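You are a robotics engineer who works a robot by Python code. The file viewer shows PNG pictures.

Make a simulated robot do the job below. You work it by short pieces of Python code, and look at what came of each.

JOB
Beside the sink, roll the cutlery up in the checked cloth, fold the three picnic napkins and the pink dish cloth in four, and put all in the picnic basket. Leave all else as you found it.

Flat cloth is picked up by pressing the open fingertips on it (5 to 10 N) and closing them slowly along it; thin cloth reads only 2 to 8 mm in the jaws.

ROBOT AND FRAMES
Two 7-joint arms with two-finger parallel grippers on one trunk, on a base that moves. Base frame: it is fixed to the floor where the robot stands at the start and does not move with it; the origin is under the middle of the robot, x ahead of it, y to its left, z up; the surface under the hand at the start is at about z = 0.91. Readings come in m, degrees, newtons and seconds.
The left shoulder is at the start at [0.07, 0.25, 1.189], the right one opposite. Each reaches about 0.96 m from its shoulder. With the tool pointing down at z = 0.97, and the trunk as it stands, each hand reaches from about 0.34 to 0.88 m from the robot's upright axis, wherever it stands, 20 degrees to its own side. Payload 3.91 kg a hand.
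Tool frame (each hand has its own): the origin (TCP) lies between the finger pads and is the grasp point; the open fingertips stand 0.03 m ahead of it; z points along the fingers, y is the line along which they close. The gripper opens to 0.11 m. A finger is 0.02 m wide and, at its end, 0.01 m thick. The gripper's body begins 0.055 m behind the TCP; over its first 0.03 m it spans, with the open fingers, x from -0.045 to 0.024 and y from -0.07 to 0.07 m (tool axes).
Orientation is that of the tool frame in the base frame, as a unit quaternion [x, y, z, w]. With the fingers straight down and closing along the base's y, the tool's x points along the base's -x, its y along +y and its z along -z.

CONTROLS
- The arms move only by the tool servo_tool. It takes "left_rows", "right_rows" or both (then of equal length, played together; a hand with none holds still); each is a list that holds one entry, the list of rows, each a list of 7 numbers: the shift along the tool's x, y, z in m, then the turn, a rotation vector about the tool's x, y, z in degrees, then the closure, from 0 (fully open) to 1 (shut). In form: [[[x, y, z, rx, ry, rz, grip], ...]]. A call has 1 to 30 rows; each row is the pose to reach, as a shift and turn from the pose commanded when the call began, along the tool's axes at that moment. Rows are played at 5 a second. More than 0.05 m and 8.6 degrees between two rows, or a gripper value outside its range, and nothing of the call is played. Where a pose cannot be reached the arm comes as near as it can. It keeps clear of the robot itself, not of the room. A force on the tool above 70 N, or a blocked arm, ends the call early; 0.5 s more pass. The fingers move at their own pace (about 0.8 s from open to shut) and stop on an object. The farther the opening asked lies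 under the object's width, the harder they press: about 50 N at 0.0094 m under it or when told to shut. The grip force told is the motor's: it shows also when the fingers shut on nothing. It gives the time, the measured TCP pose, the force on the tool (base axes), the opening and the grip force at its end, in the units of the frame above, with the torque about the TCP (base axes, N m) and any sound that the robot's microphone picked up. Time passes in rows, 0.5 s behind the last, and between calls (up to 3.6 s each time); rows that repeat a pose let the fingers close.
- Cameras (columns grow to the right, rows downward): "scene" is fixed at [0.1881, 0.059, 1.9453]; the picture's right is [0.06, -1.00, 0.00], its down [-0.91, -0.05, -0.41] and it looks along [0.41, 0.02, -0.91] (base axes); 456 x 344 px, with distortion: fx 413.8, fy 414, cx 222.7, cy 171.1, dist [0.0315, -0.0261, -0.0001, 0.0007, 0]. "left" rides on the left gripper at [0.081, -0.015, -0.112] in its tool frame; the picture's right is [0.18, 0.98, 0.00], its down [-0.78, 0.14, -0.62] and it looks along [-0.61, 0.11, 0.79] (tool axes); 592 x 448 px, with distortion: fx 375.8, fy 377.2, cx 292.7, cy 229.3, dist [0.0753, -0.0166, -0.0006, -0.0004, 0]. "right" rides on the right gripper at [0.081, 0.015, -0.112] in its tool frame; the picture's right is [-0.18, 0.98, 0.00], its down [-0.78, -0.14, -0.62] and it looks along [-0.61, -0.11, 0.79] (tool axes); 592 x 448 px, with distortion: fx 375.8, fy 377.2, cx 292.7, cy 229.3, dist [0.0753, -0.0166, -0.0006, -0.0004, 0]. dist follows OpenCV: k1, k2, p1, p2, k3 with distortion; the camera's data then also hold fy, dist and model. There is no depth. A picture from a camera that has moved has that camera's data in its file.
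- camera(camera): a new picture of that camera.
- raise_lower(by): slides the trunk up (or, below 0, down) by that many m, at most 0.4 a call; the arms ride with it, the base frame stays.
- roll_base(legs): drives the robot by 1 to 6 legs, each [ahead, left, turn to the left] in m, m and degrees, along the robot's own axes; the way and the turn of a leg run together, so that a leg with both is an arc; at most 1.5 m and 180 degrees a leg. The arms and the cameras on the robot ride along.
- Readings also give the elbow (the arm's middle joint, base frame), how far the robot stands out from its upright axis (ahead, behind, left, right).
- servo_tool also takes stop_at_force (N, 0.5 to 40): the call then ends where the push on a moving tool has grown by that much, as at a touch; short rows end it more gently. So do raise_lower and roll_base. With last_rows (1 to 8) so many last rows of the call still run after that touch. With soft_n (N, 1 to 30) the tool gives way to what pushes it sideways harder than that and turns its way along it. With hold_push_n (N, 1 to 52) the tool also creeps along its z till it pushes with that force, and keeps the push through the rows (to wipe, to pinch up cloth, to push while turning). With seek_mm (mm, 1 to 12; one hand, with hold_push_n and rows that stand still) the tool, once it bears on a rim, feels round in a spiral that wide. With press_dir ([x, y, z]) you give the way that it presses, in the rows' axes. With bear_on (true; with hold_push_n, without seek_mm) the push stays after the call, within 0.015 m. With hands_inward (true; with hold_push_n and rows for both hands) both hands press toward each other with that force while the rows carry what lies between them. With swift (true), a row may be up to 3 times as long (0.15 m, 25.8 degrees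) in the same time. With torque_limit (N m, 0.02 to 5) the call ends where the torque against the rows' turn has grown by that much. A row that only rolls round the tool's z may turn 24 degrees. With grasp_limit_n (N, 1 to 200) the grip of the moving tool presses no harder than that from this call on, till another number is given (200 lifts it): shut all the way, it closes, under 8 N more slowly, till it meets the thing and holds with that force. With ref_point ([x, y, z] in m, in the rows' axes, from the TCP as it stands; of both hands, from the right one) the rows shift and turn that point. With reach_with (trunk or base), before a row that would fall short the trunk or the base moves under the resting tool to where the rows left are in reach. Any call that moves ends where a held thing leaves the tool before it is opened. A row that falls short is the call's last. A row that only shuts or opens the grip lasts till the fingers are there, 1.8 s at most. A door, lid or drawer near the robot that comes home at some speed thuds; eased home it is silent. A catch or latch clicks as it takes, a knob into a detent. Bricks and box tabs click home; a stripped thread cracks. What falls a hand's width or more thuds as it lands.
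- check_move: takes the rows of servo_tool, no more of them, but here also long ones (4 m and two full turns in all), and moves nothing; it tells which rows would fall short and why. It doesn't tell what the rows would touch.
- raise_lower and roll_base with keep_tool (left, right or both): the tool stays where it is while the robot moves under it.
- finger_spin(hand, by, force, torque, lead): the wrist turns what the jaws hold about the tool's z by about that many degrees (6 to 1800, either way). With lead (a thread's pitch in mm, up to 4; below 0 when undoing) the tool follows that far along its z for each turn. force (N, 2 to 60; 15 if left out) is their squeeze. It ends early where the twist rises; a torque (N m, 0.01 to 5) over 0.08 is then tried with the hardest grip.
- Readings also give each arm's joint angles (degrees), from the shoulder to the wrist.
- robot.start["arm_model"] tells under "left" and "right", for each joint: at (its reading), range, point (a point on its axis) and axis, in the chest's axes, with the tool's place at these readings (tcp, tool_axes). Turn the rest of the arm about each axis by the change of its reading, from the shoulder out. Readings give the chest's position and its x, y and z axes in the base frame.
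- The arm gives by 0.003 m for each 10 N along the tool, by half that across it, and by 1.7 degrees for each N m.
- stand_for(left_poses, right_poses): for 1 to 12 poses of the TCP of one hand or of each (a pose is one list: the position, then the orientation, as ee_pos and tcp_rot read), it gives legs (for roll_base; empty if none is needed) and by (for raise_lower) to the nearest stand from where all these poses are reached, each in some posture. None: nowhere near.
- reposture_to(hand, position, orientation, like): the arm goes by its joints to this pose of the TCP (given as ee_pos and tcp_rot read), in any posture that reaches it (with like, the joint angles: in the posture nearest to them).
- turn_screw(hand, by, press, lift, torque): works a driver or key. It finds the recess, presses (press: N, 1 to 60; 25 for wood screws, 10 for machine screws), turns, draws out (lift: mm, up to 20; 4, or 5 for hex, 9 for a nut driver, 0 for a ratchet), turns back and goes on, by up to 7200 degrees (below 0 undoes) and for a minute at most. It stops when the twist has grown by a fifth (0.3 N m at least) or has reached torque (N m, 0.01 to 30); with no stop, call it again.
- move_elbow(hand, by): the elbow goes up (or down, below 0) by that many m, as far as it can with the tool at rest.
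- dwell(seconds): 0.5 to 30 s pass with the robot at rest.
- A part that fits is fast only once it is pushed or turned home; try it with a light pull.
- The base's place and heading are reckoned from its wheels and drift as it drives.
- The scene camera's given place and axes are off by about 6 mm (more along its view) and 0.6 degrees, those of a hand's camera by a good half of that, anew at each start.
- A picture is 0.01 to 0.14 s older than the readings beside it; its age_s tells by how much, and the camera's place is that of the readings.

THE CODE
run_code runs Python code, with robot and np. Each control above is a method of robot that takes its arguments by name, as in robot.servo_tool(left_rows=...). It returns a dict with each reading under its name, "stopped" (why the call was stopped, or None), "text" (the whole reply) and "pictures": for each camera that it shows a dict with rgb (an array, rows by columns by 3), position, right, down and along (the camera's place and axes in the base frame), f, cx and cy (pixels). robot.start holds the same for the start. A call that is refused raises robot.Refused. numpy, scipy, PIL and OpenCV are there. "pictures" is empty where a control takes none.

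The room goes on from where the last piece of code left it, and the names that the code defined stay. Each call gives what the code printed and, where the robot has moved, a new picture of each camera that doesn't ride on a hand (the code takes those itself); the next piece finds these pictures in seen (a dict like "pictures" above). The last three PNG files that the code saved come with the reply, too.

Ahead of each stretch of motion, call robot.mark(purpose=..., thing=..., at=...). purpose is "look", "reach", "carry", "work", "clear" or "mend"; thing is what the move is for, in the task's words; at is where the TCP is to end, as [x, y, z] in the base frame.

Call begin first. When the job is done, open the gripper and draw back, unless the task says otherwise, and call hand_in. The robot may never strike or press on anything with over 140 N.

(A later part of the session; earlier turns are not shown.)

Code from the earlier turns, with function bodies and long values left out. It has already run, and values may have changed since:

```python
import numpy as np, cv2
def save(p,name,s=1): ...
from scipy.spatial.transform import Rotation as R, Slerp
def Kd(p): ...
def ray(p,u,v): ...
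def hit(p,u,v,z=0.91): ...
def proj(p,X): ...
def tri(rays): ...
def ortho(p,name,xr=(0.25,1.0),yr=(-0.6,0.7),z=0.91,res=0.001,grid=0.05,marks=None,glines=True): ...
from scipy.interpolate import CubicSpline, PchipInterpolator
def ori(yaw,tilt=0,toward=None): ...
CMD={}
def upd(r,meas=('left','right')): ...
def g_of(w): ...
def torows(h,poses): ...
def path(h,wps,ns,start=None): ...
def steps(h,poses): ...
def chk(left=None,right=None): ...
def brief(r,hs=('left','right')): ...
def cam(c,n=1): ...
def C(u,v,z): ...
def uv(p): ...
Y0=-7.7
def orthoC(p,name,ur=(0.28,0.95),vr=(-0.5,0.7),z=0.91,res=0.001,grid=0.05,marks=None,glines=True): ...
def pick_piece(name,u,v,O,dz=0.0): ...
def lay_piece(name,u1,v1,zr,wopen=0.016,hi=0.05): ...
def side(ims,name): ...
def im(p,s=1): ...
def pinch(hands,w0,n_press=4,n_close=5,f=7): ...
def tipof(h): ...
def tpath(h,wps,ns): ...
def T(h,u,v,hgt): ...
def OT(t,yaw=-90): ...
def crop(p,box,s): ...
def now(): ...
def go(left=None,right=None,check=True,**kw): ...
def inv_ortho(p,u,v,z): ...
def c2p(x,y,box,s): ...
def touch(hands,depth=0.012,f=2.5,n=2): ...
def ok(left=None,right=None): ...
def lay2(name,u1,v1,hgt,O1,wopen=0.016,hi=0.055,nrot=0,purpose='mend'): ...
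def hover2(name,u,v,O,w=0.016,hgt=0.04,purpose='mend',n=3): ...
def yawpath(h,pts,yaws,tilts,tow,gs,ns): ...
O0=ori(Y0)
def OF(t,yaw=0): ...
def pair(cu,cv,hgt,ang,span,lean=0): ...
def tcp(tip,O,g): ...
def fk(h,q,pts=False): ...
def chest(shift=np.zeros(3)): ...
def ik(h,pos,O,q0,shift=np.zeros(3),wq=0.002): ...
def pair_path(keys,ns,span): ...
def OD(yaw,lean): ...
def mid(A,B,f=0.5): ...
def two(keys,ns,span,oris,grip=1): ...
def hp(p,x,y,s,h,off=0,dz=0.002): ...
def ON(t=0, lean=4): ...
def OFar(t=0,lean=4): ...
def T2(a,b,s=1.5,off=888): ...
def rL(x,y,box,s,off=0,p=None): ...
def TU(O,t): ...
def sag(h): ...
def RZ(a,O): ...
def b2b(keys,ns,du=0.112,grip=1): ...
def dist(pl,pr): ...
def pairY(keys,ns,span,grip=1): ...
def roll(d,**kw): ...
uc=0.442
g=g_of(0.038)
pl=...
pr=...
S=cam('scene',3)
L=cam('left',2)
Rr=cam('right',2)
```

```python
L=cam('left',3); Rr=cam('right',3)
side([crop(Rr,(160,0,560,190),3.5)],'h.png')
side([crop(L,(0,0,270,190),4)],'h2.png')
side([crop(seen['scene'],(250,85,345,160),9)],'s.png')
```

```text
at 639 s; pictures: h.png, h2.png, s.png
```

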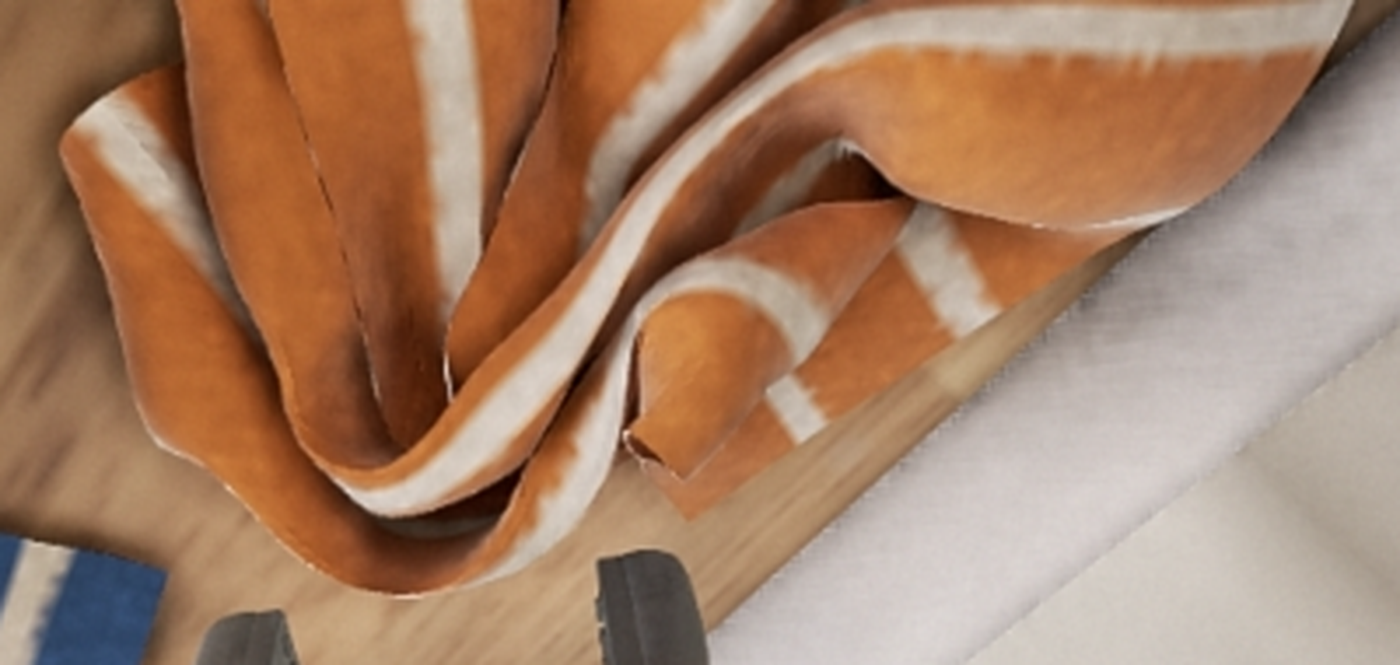

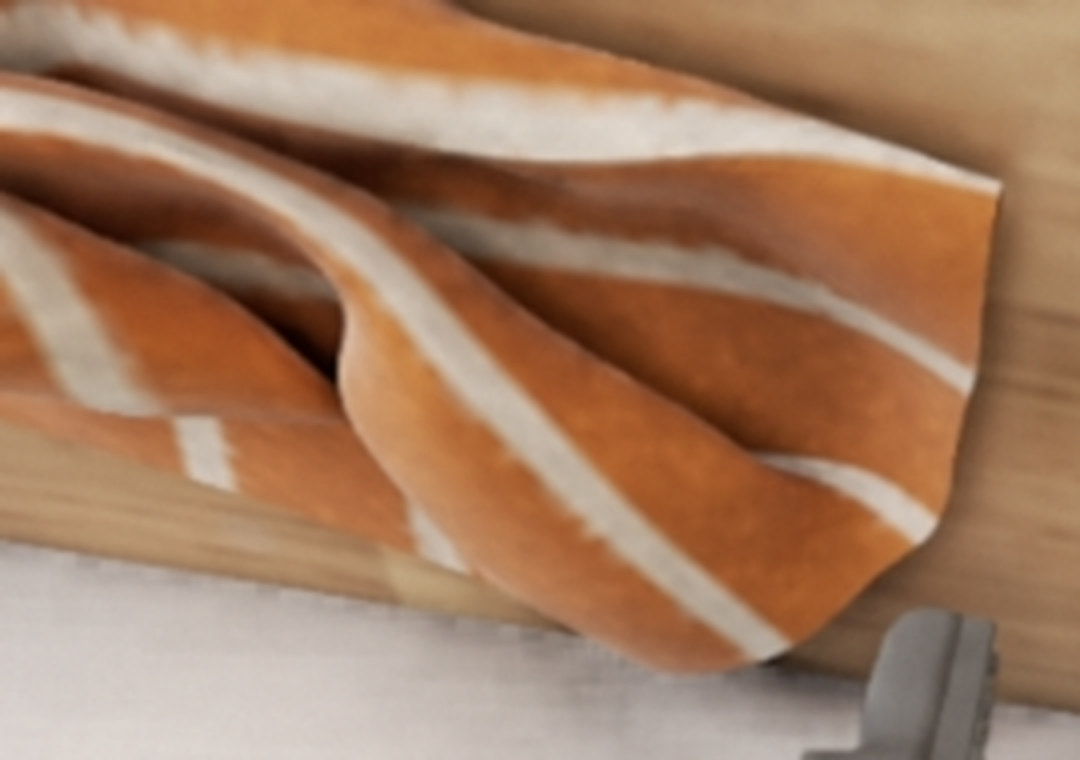

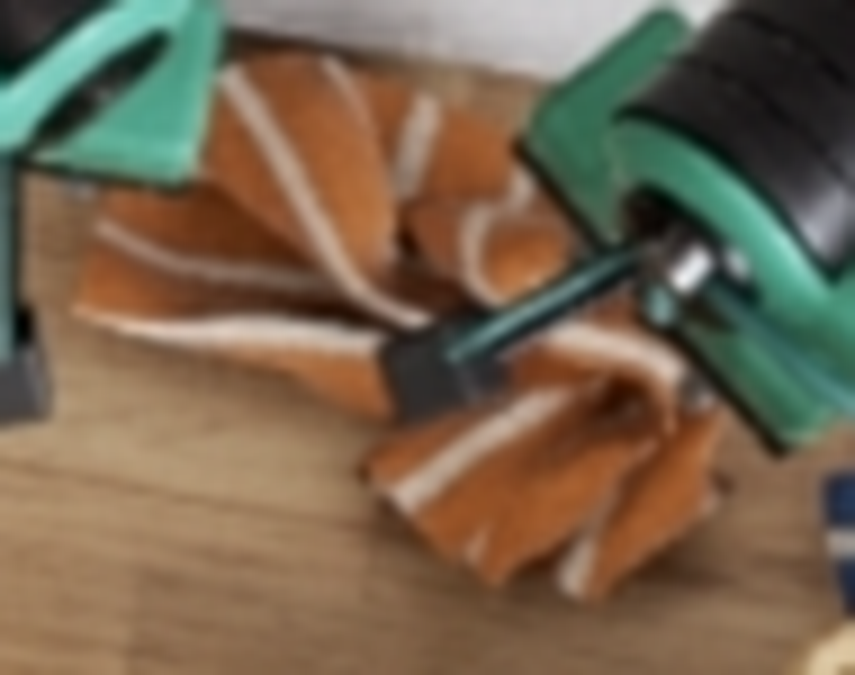

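```python
R1=Rr; L1=L
pr=tpath('right',[(T('right',0.755,-0.04,0.075),OF(8,-60),g)],[4])
r=go(right=pr)
Rr=cam('right',3)
side([im(Rr,1.8)],'h.png')
orthoC(Rr,'o.png',ur=(0.70,0.92),vr=(-0.12,0.12),res=0.0003,z=0.92,grid=0.02)
```

```text
t 640.7 stopped None {}
  right [ 0.739  -0.1371  1.0101] F [0.9, 0.3, -0.2] w 0.0376 gf 0.1 q [91.4, -1.3, -91.0, 49.1, -94.7, 84.8, -69.9]
  extra {"right joints allow a turn about the tool's z of": [240.0, -100.0]}
at 641 s; pictures: scene, h.png, o.png
```

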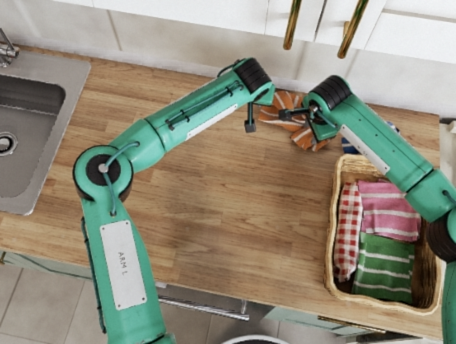

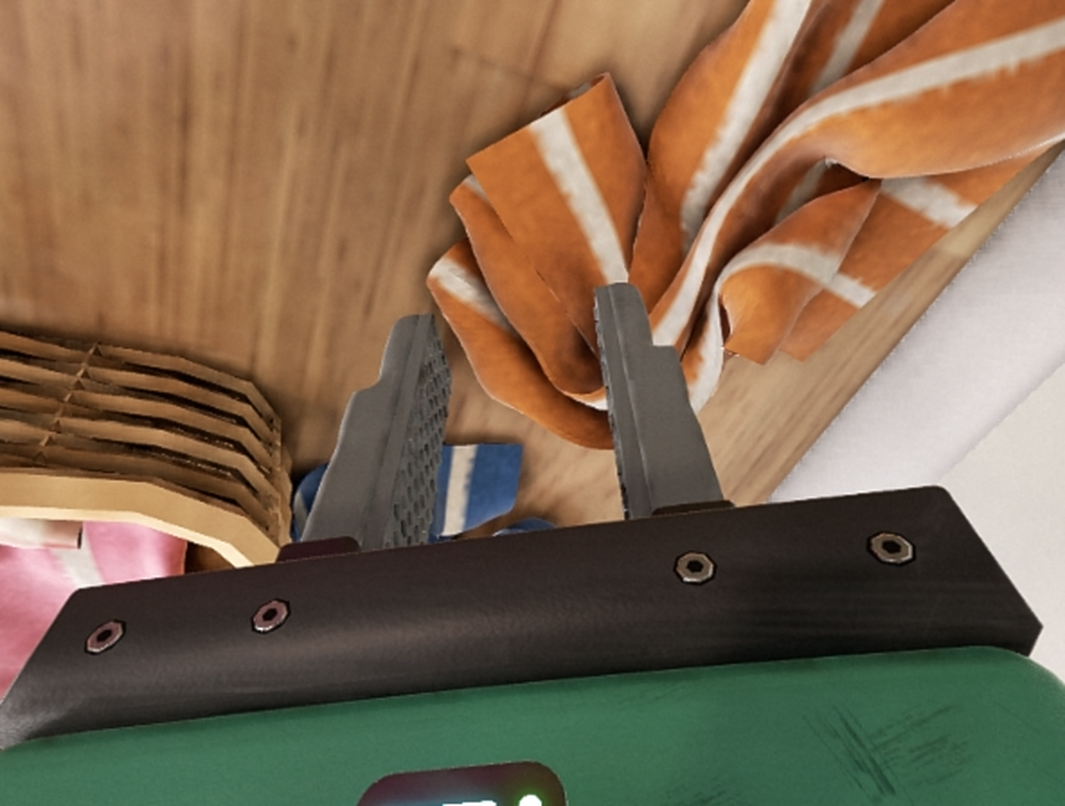

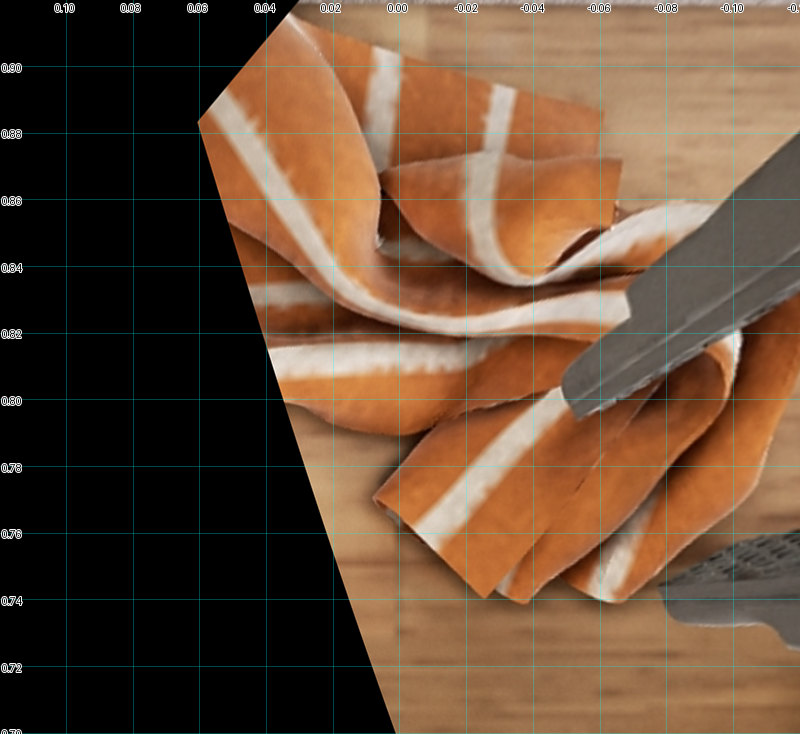

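```python
robot.mark(purpose='reach',thing='orange napkin',at=list(T('left',0.826,0.075,0.03)))
g=g_of(0.038); Ok=OF(10)
pl=tpath('left',[(T('left',0.822,0.082,0.045),Ok,g)],[5])
pr=tpath('right',[(T('right',0.66,-0.12,0.14),OF(5,-60),g)],[5])
print(ok(pl+[tcp(T('left',0.83,0.07,0.0),Ok,g)],pr))
r=go(left=pl,right=pr)
L=cam('left',3)
side([im(L,1.6)],'h.png')
orthoC(L,'o.png',ur=(0.76,0.92),vr=(-0.02,0.14),res=0.0002,z=0.916,grid=0.01)
orthoC(L1,'o2.png',ur=(0.76,0.92),vr=(-0.02,0.14),res=0.0002,z=0.916,grid=0.01)
```

```text
(True, 'every row is in reach')
t 642.8 stopped None {}
  left [ 0.82   -0.0268  0.9842] F [0.1, -1.0, -0.4] w 0.0382 gf 0.0 q [94.8, 17.3, -104.6, 50.4, 96.5, -74.1, 33.2]
  right [ 0.6359 -0.207   1.0747] F [0.7, 0.6, -0.2] w 0.0376 gf 0.0 q [96.3, 17.5, -87.9, 80.6, -89.7, 92.5, -57.4]
  extra {"left joints allow a turn about the tool's z of": [200.0, -140.0], "right joints allow a turn about the tool's z of": [230.0, -110.0]}
at 643 s; pictures: scene, h.png, o.png, o2.png
```

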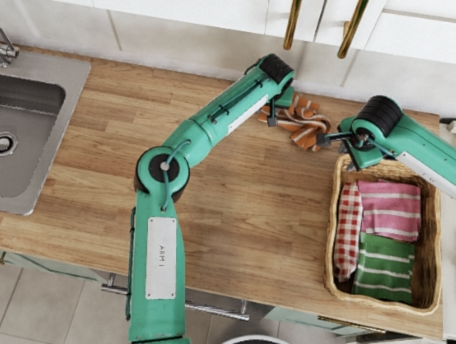

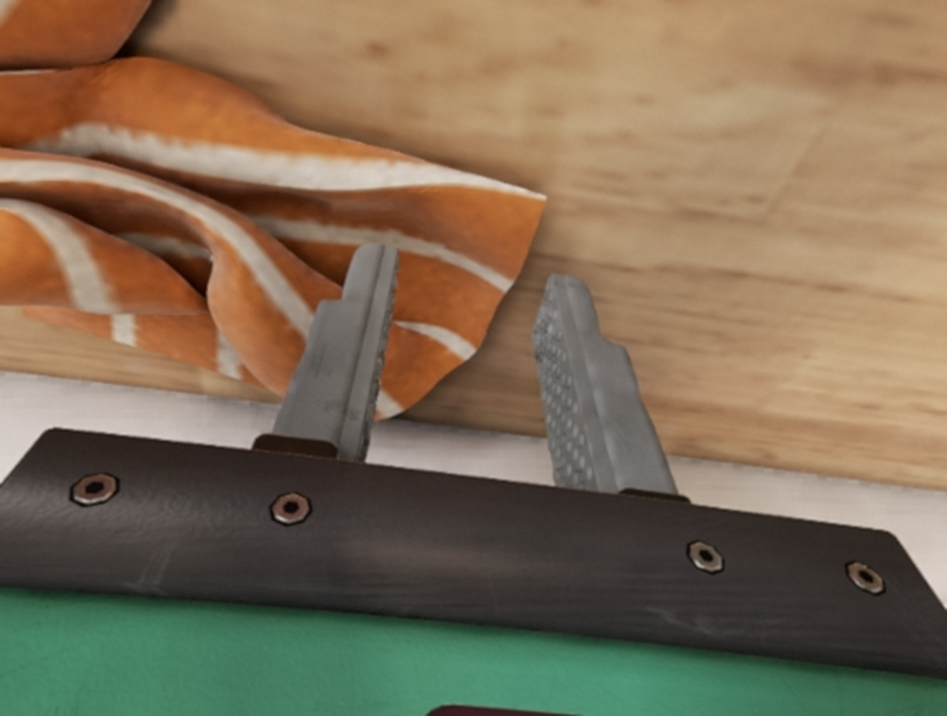

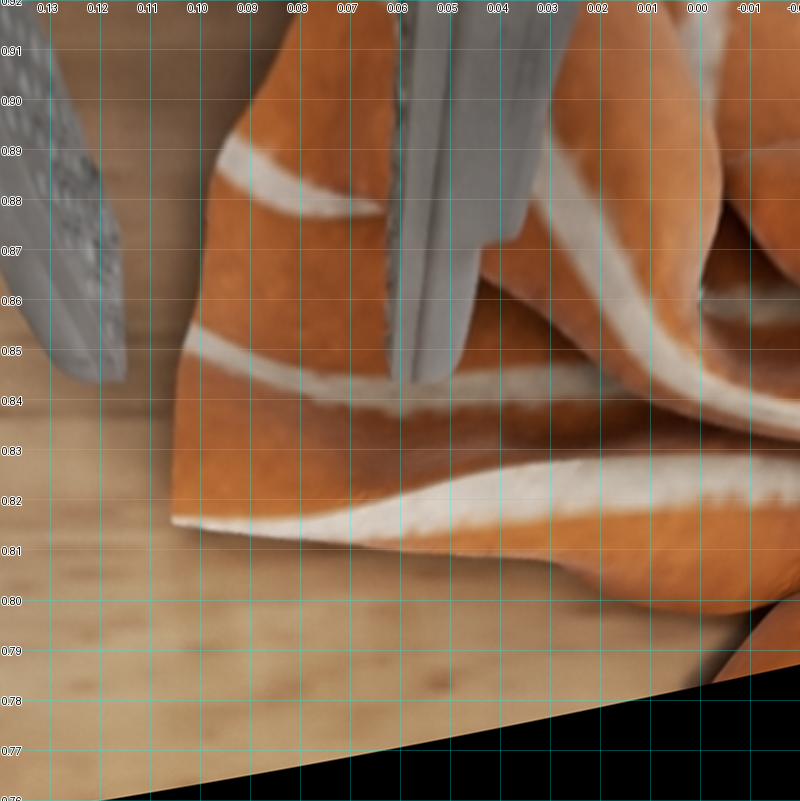

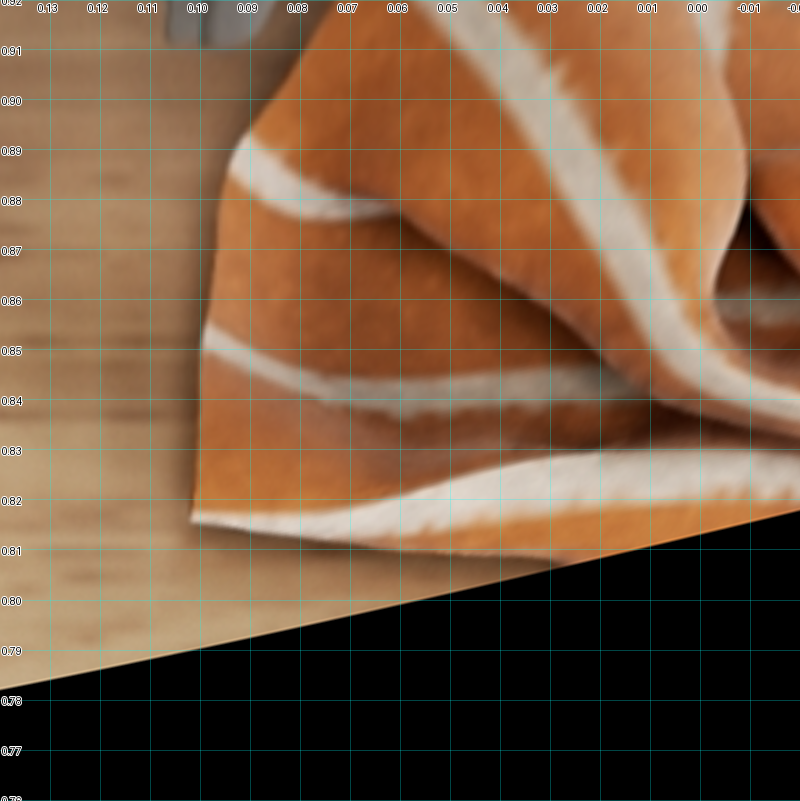

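```python
g=g_of(0.036)
for tilt in (0,3,6):
    Ok=TU(ori(Y0+88),tilt)
    pl=tpath('left',[(T('left',0.808,0.09,0.04),Ok,g),(T('left',0.812,0.089,0.0055+tilt*0.0004),Ok,g)],[11,3])
    o,t=ok(pl); print(tilt,o,t[:100])
    if o: break
r=go(left=pl)
L=cam('left',2); side([im(L,1.5)],'h.png')
```

```text
0 True every row is in reach
t 646.7 stopped None {}
  left [ 0.8157 -0.0192  0.9454] F [0.0, -1.1, 0.3] w 0.0352 gf 0.1 q [91.8, 11.7, -108.7, 37.7, 105.5, -80.0, 112.9]
  extra {"left joints allow a turn about the tool's z of": [280.0, -60.0]}
at 647 s; pictures: scene, h.png
```

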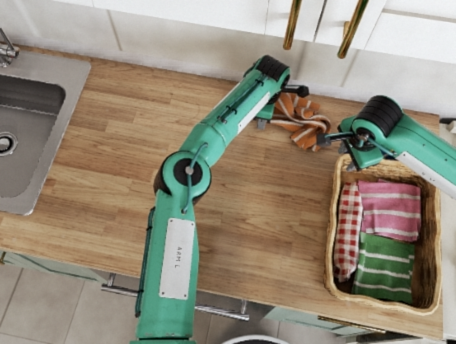

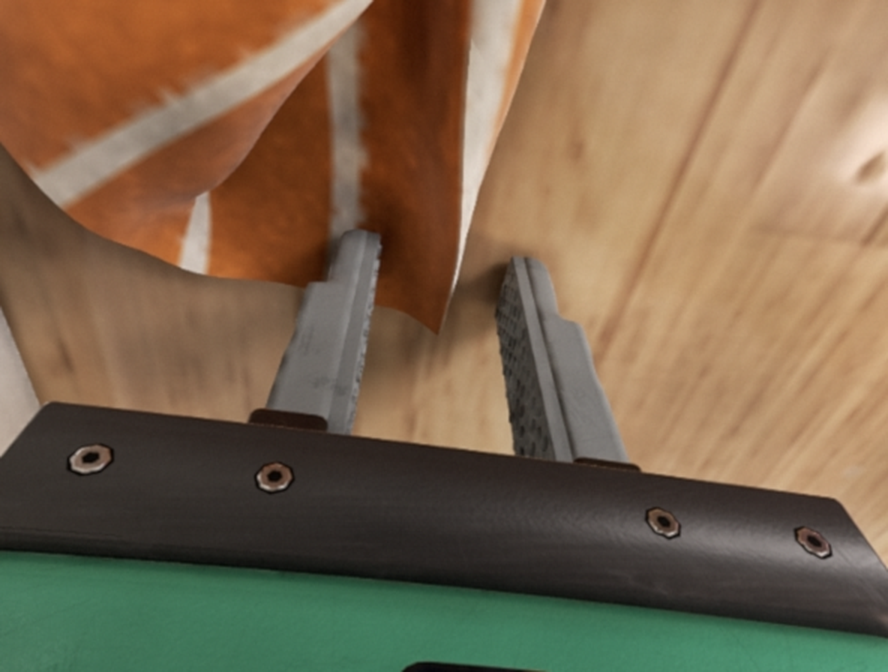

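```python
p,O=CMD['left']
r=go(left=[(p,O,g_of(0.02)),(p,O,g_of(0.005)),(p,O,1),(p,O,1)])
if r['left_grip_width']>0.001:
    robot.mark(purpose='work',thing='orange napkin',at=list(T('left',0.46,0.17,0.07)))
    pl=tpath('left',[(T('left',0.78,0.12,0.04),ori(Y0+85),1),(T('left',0.62,0.17,0.045),ori(Y0+70),1),(T('left',0.46,0.17,0.04),ori(Y0+60),1)],[3,6,6])
    r=go(left=pl)
S=cam('scene',3); L=cam('left',1); Rr=cam('right',1)
side([im(Rr,1.3),im(L,1.3)],'h.png')
orthoC(S,'o.png',ur=(0.40,0.92),vr=(-0.15,0.35),res=0.0006)
```

```text
t 648.5 stopped None {}
  left [ 0.8162 -0.0193  0.9454] F [-0.2, -0.9, 0.3] w 0.0018 gf 49.4 q [91.6, 11.5, -108.5, 37.1, 105.6, -80.2, 112.5]
  extra {'left_mean force': [-0.01, -1.09, 0.32], 'right_mean force': [0.73, 0.37, -0.39], "left joints allow a turn about the tool's z of": [280.0, -60.0]}
t 652.1 stopped None {}
  left [0.4781 0.1088 0.9797] F [0.2, -1.1, -0.4] w 0.0018 gf 50.0 q [106.8, 58.2, -112.9, 126.0, 91.9, -77.8, 126.5]
  extra {"left joints allow a turn about the tool's z of": [290.0, -40.0]}
at 652 s; pictures: scene, h.png, o.png
```

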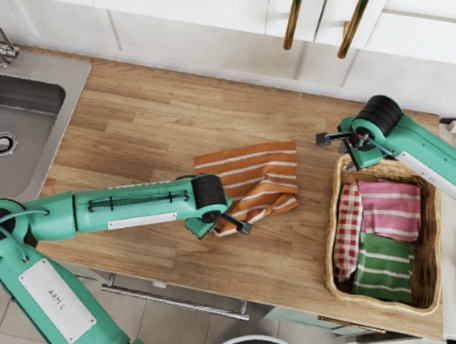

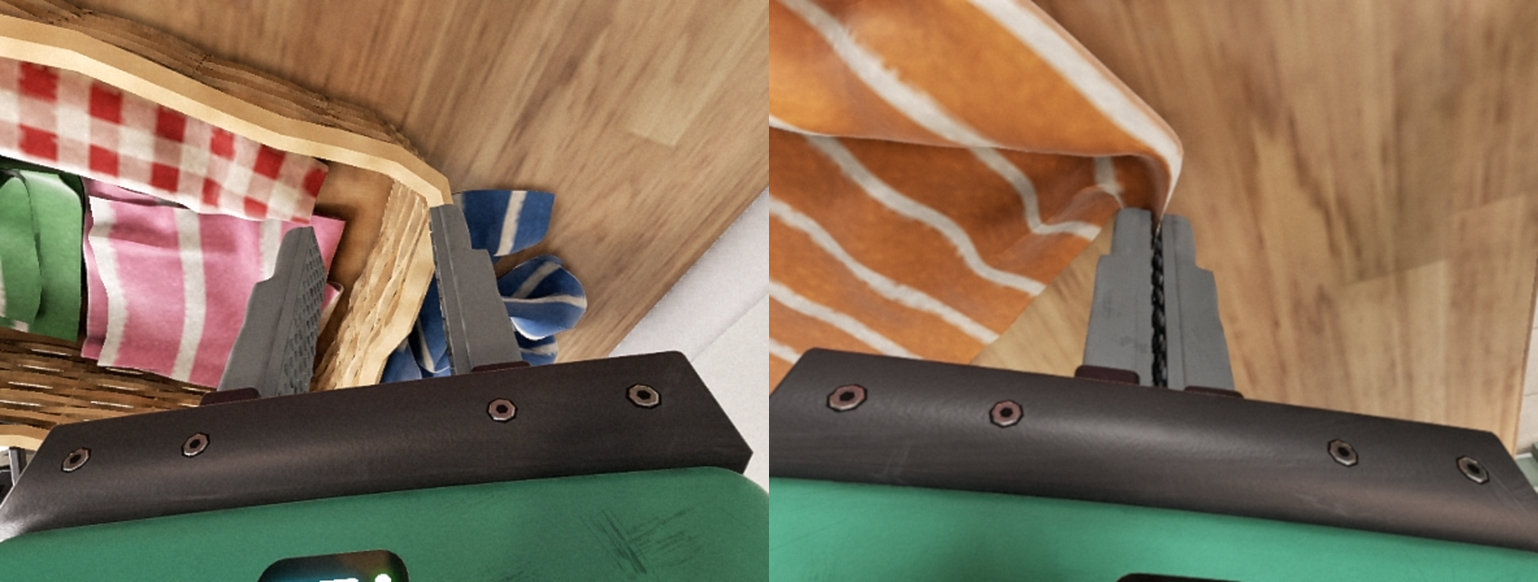

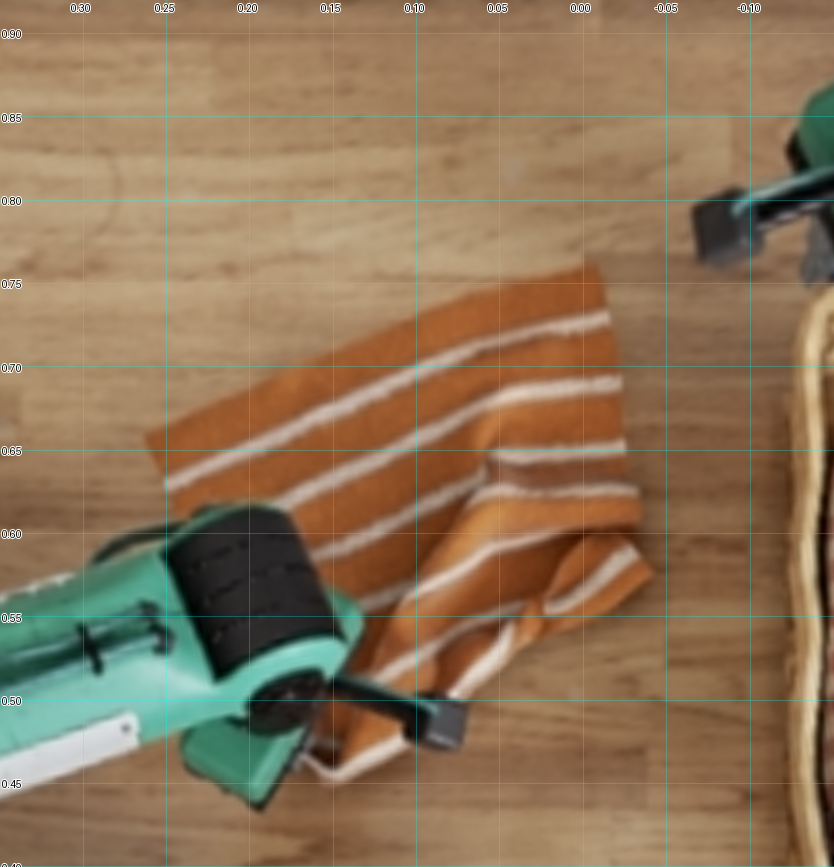

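```python
robot.mark(purpose='reach',thing='orange napkin',at=list(T('right',0.577,-0.025,0.03)))
pr=tpath('right',[(T('right',0.60,-0.04,0.11),ori(Y0-60),g_of(0.01)),(T('right',0.585,-0.035,0.05),ori(Y0-60),1)],[3,3])
r=go(right=pr)
Rr=cam('right',2); side([im(Rr,1.5)],'h.png')
orthoC(Rr,'o.png',ur=(0.48,0.68),vr=(-0.1,0.1),res=0.00025,z=0.91,grid=0.02); print(sag('left'),sag('right'))
```

```text
t 653.7 stopped None {}
  right [ 0.5758 -0.1122  0.9847] F [0.8, 0.5, -0.5] w 0.0 gf 37.4 q [89.3, 9.8, -91.0, 84.6, -90.8, 88.9, -45.7]
  extra {"right joints allow a turn about the tool's z of": [210.0, -120.0]}
[-0.00092992  0.0018665  -0.0033    ] [ 0.00076434  0.00086633 -0.0033    ]
at 654 s; pictures: scene, h.png, o.png
```

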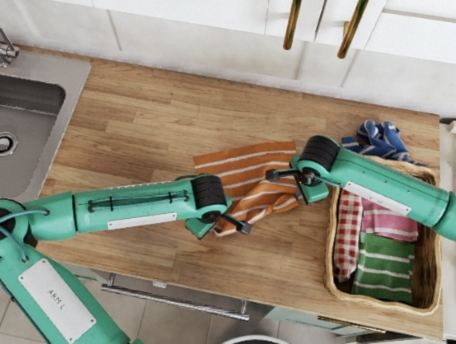

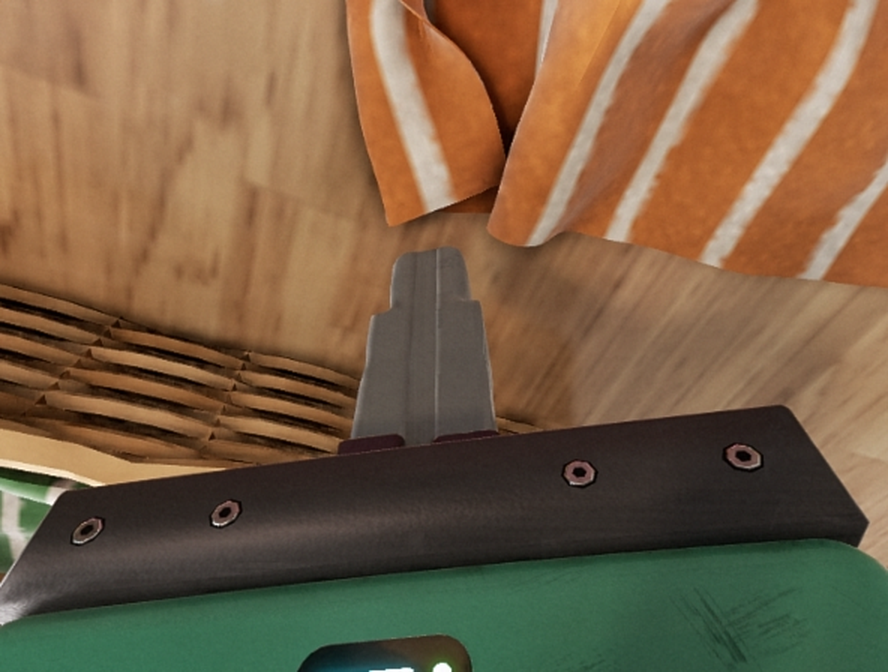

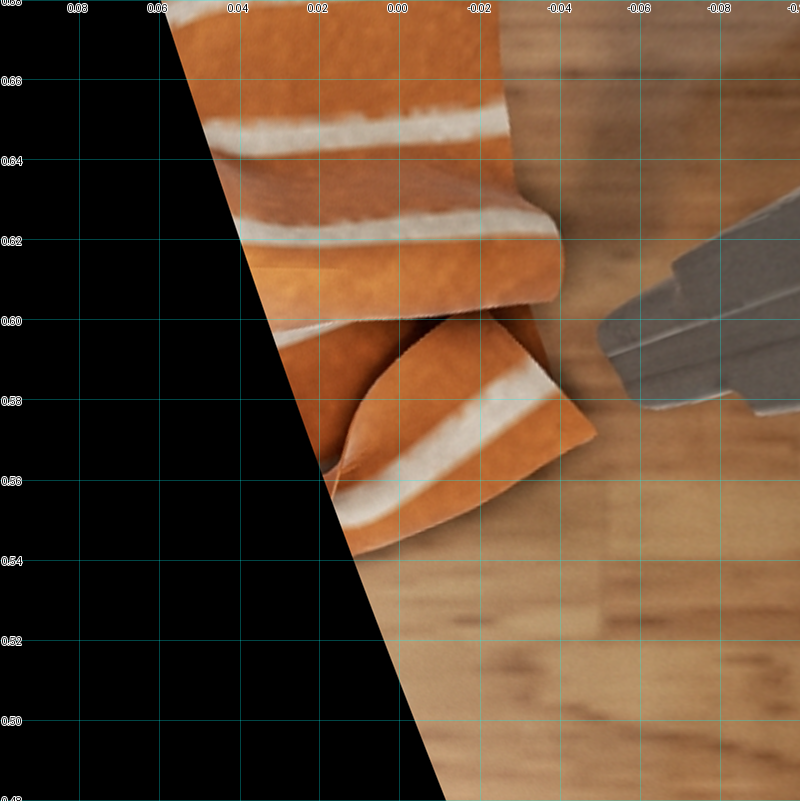

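```python
robot.mark(purpose='work',thing='orange napkin',at=list(T('right',0.43,-0.03,0.033)))
Or=ori(Y0-63)
pr=tpath('right',[(T('right',0.562,-0.025,0.022),Or,1),(T('right',0.562,-0.025,0.003),Or,1)],[2,2])
r=go(right=pr)
Rr=cam('right',1); a=im(Rr,1.2)
pr=tpath('right',[(T('right',0.50,-0.035,0.003),ori(Y0-70),1),(T('right',0.43,-0.03,0.003),ori(Y0-78),1)],[4,4])
pl=tpath('left',[(T('left',0.41,0.19,0.03),ori(Y0+75),1),(T('left',0.385,0.225,0.015),ori(Y0+90),1)],[4,4])
print(dist(pl,pr))
r=go(left=pl,right=pr)
S=cam('scene',3); L=cam('left',1); Rr=cam('right',1)
side([a,im(Rr,1.0),im(L,1.0)],'h.png')
orthoC(S,'o.png',ur=(0.32,0.80),vr=(-0.15,0.35),res=0.0006)
```

```text
t 654.9 stopped None {}
  right [ 0.5542 -0.0992  0.9393] F [0.5, 0.3, 2.7] w 0.0 gf 37.9 q [85.9, 9.1, -93.5, 87.1, -94.1, 85.9, -39.4]
  extra {"right joints allow a turn about the tool's z of": [210.0, -130.0]}
[0.229, 0.235, 0.24, 0.244, 0.249, 0.252, 0.256, 0.259]
t 657.4 stopped None {}
  left [0.411  0.1728 0.9545] F [-0.2, -1.4, -0.3] w 0.0018 gf 50.2 q [106.0, 73.0, -116.5, 137.0, 84.8, -79.1, 153.8]
  right [ 0.4224 -0.0869  0.9397] F [1.8, 0.6, 5.6] w 0.0 gf 37.8 q [85.5, 11.7, -94.7, 109.9, -96.4, 86.2, -3.8]
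  extra {"left joints allow a turn about the tool's z of": [320.0, -10.0], "right joints allow a turn about the tool's z of": [180.0, -160.0]}
at 657 s; pictures: scene, h.png, o.png
```

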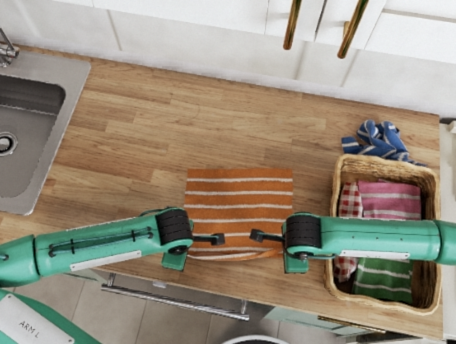

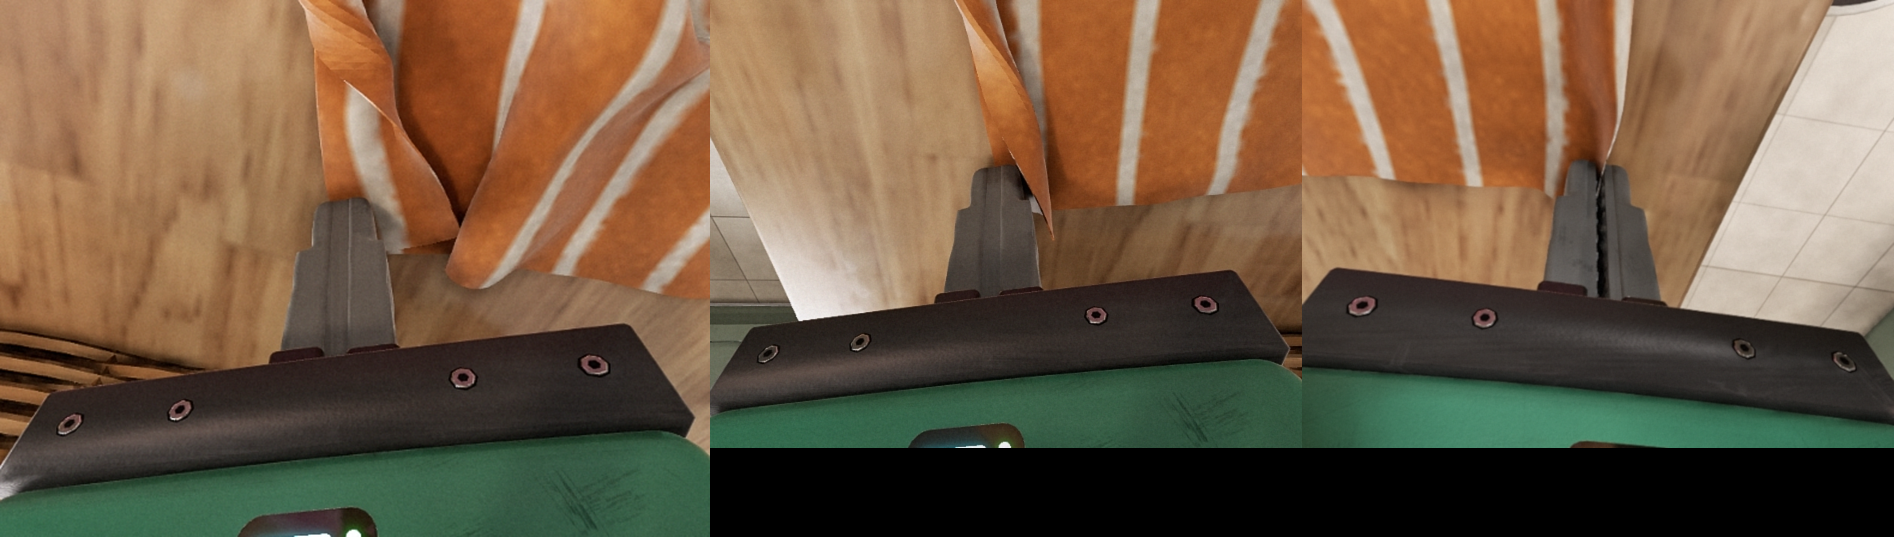

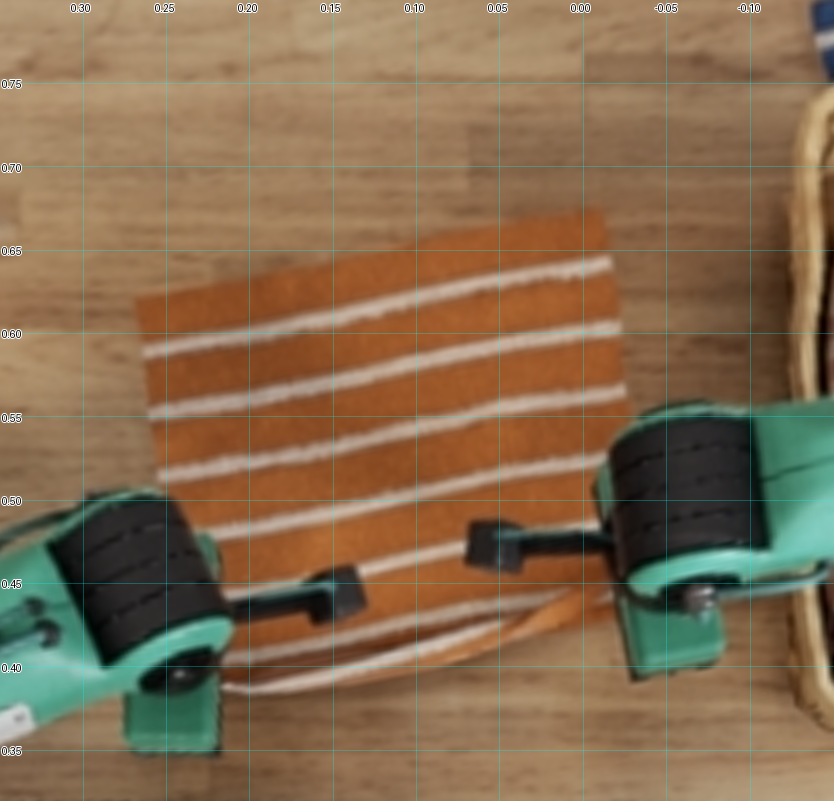

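```python
gl=g_of(0.04); O9=CMD['left'][1]; Orr=CMD['right'][1]
pl=tpath('left',[(T('left',0.382,0.225,0.002),O9,1),(T('left',0.362,0.225,0.002),O9,gl),(T('left',0.362,0.225,0.03),O9,gl),(T('left',0.40,0.24,0.06),ori(Y0+65),g_of(0.042))],[2,3,2,3])
pr=tpath('right',[(T('right',0.43,-0.03,0.003),Orr,1),(T('right',0.425,-0.03,0.04),Orr,1),(T('right',0.41,-0.035,0.055),Orr,1)],[4,3,3])
r=go(left=pl,right=pr)
S=cam('scene',3); L=cam('left',1); Rr=cam('right',1)
side([im(Rr,1.3),im(L,1.3)],'h.png')
orthoC(S,'o.png',ur=(0.32,0.80),vr=(-0.15,0.35),res=0.0006)
```

```text
t 660.3 stopped None {}
  left [0.4281 0.1853 0.9994] F [-0.3, -1.2, -0.4] w 0.0428 gf 0.0 q [112.7, 74.4, -115.0, 134.5, 92.0, -83.7, 124.5]
  right [ 0.4021 -0.0896  0.9899] F [1.0, 0.2, -0.5] w 0.0 gf 38.0 q [89.1, 12.3, -90.6, 114.0, -91.3, 89.6, -0.7]
  extra {"left joints allow a turn about the tool's z of": [290.0, -40.0], "right joints allow a turn about the tool's z of": [170.0, -170.0]}
at 660 s; pictures: scene, h.png, o.png
```

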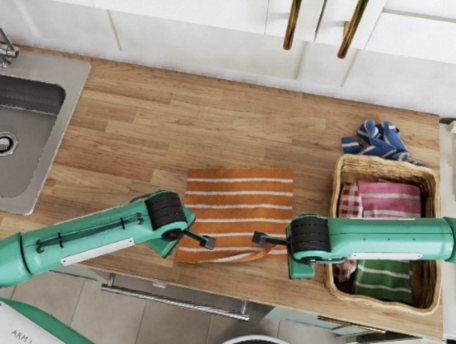

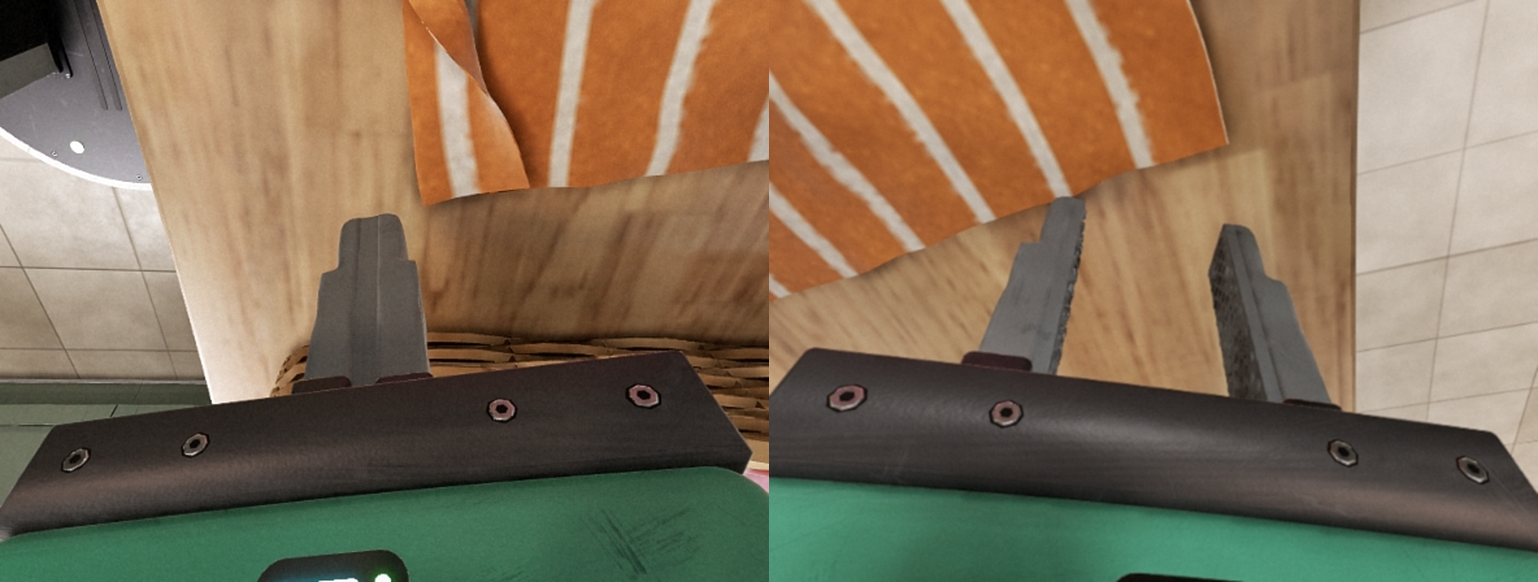

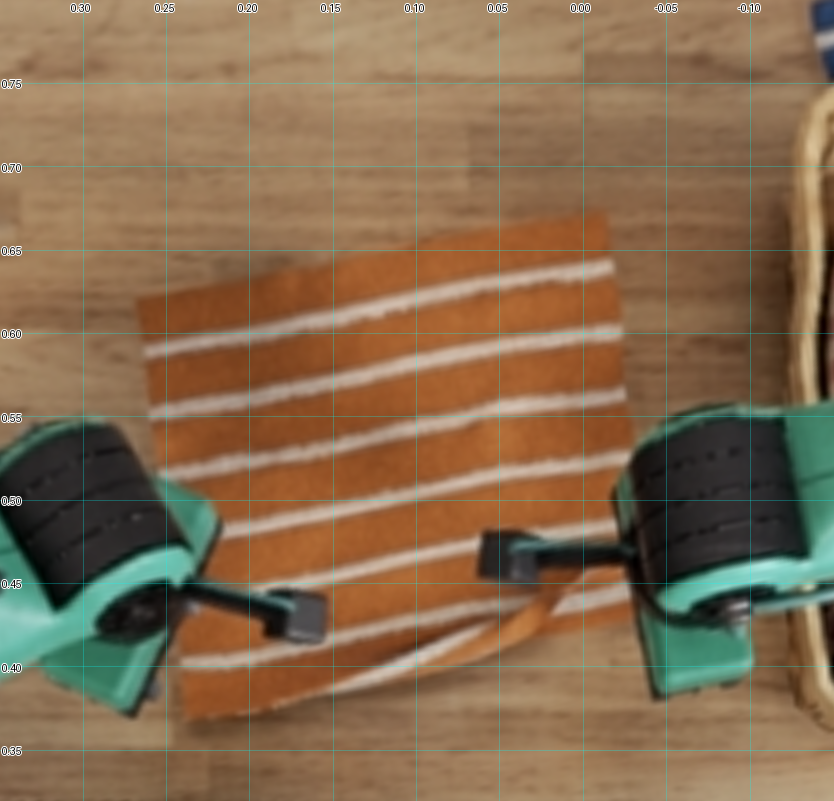

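```python
robot.mark(purpose='reach',thing='orange napkin',at=list(T('right',0.5305,-0.016,0.03)))
g=g_of(0.042); OLq=ori(Y0+99.5); ORq=ori(Y0-80.5)
pl=tpath('left',[(T('left',0.485,0.235,0.03),OLq,g),(T('left',0.4885,0.235,0.0015),OLq,g)],[5,2])
pr=tpath('right',[(T('right',0.527,-0.018,0.03),ORq,g),(T('right',0.5305,-0.016,0.002),ORq,g)],[5,2])
chk(pl,pr)
r=go(left=pl,right=pr)
L=cam('left',1); Rr=cam('right',1)
side([im(Rr,1.3),im(L,1.3)],'h.png')
```

```text
left 7 rows, max step 0.026 m 6.9 deg
right 7 rows, max step 0.037 m 0.5 deg
every row is in reach
t 662.6 stopped None {}
  left [0.515  0.1685 0.9433] F [0.8, -1.5, 8.6] w 0.0416 gf 0.1 q [104.4, 63.8, -116.5, 119.2, 88.8, -74.8, 154.0]
  right [ 0.5243 -0.0867  0.9392] F [0.5, 1.1, 5.3] w 0.042 gf 0.0 q [85.4, 9.0, -93.3, 91.9, -94.9, 86.0, -16.8]
  extra {"left joints allow a turn about the tool's z of": [320.0, -10.0], "right joints allow a turn about the tool's z of": [190.0, -150.0]}
at 663 s; pictures: scene, h.png
```

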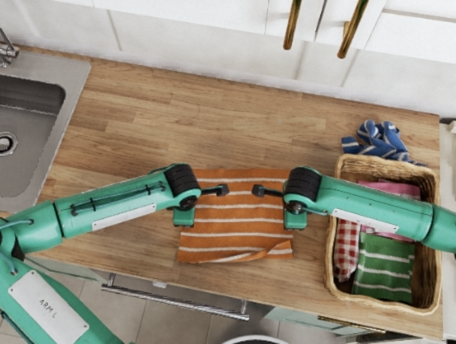

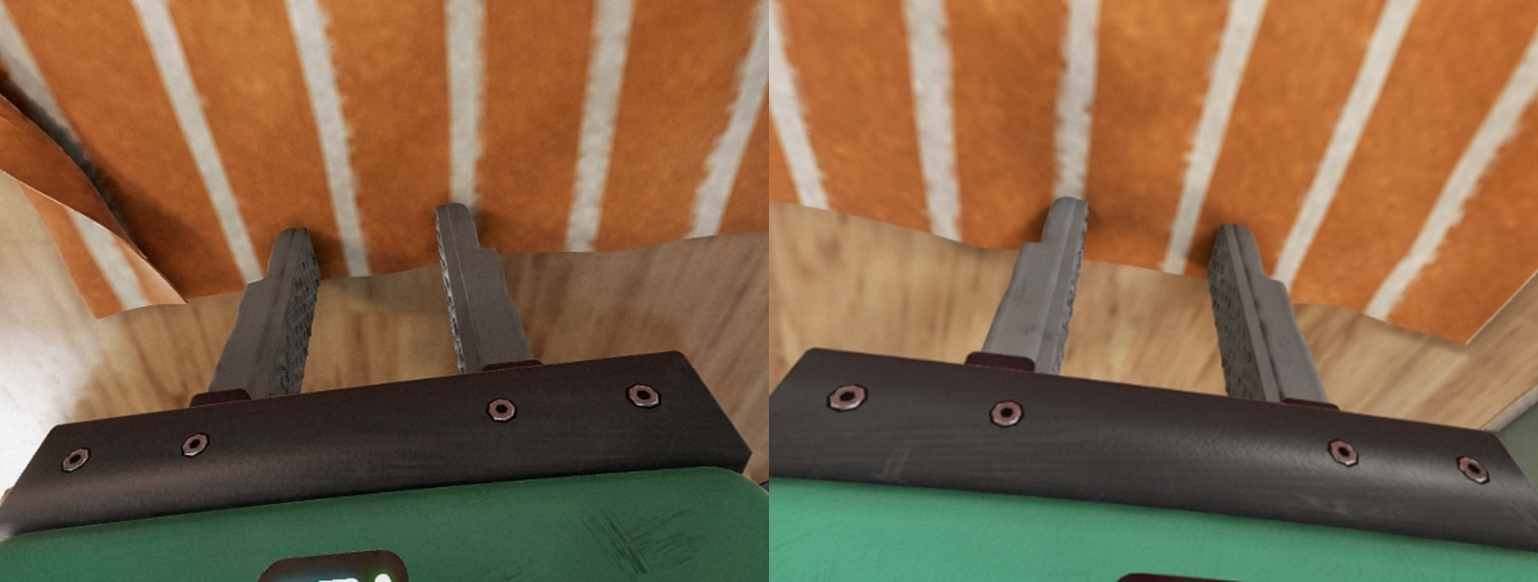

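```python
robot.mark(purpose='work',thing='orange napkin',at=list(T('left',0.60,0.23,0.19)))
r=pinch(['left','right'],0.042,n_press=1,n_close=3,f=7)
def pairZ(keys,ns,span,grip=1,flipL=180):
    t=np.concatenate([[0],np.cumsum(ns)]); K=PchipInterpolator(t,np.array(keys,float))(np.arange(1,t[-1]+1))
    pl=[];pr=[]
    for uc,vc,hh,yw,tl in K:
        d=R.from_euler('z',yw,degrees=True).apply([span/2,0,0])
        pl.append(tcp(T('left',uc-d[0],vc-d[1],hh+0.002),TU(ori(Y0+yw+flipL),tl),grip)); pr.append(tcp(T('right',uc+d[0],vc+d[1],hh+0.002),TU(ori(Y0+yw),tl),grip))
    return pl,pr
if min(r['left_grip_width'],r['right_grip_width'])>0.001:
    pl,pr=pairZ([(0.5095,0.1095,0,-80.5,0),(0.53,0.108,0.09,-84,0),(0.60,0.105,0.17,-90,0)],[4,4],0.2545)
    r=go(left=pl,right=pr)
```

```text
t 669.8 stopped None {}
  left [0.5147 0.1688 0.9434] F [-0.9, -1.9, 6.0] w 0.0018 gf 50.1 q [104.0, 63.9, -116.0, 119.2, 88.7, -75.1, 154.1]
  right [ 0.5244 -0.0865  0.9391] F [-0.6, 0.6, 6.8] w 0.0018 gf 49.8 q [85.3, 9.0, -93.3, 91.9, -94.9, 86.0, -16.9]
  extra {'left_mean force': [-0.62, -1.44, 6.99], 'right_mean force': [0.02, 0.52, 6.92], "left joints allow a turn about the tool's z of": [320.0, -10.0], "right joints allow a turn about the tool's z of": [190.0, -150.0]}
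t 671.9 stopped None {}
  left [0.6261 0.1494 1.1117] F [-0.4, -1.5, -0.3] w 0.0018 gf 50.7 q [114.3, 52.1, -106.8, 96.7, 104.5, -91.0, 132.8]
  right [ 0.5912 -0.1018  1.1071] F [0.4, 0.7, -0.5] w 0.0018 gf 50.7 q [97.7, 6.8, -84.3, 78.5, -84.3, 97.7, -18.0]
  extra {"left joints allow a turn about the tool's z of": [300.0, -40.0], "right joints allow a turn about the tool's z of": [190.0, -150.0]}
at 672 s; pictures: scene
```

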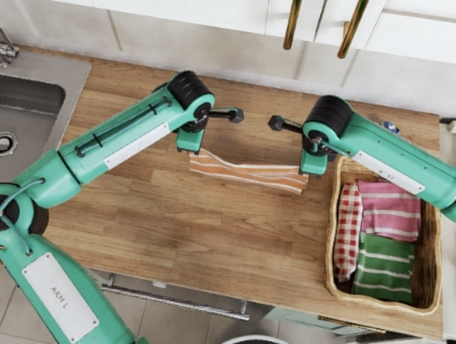

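```python
S=cam('scene',2); L=cam('left',1); Rr=cam('right',1)
side([im(Rr,1.3),im(L,1.3)],'h.png'); side([crop(S,(150,120,330,230),5)],'s.png')
```

```text
at 674 s; pictures: h.png, s.png
```

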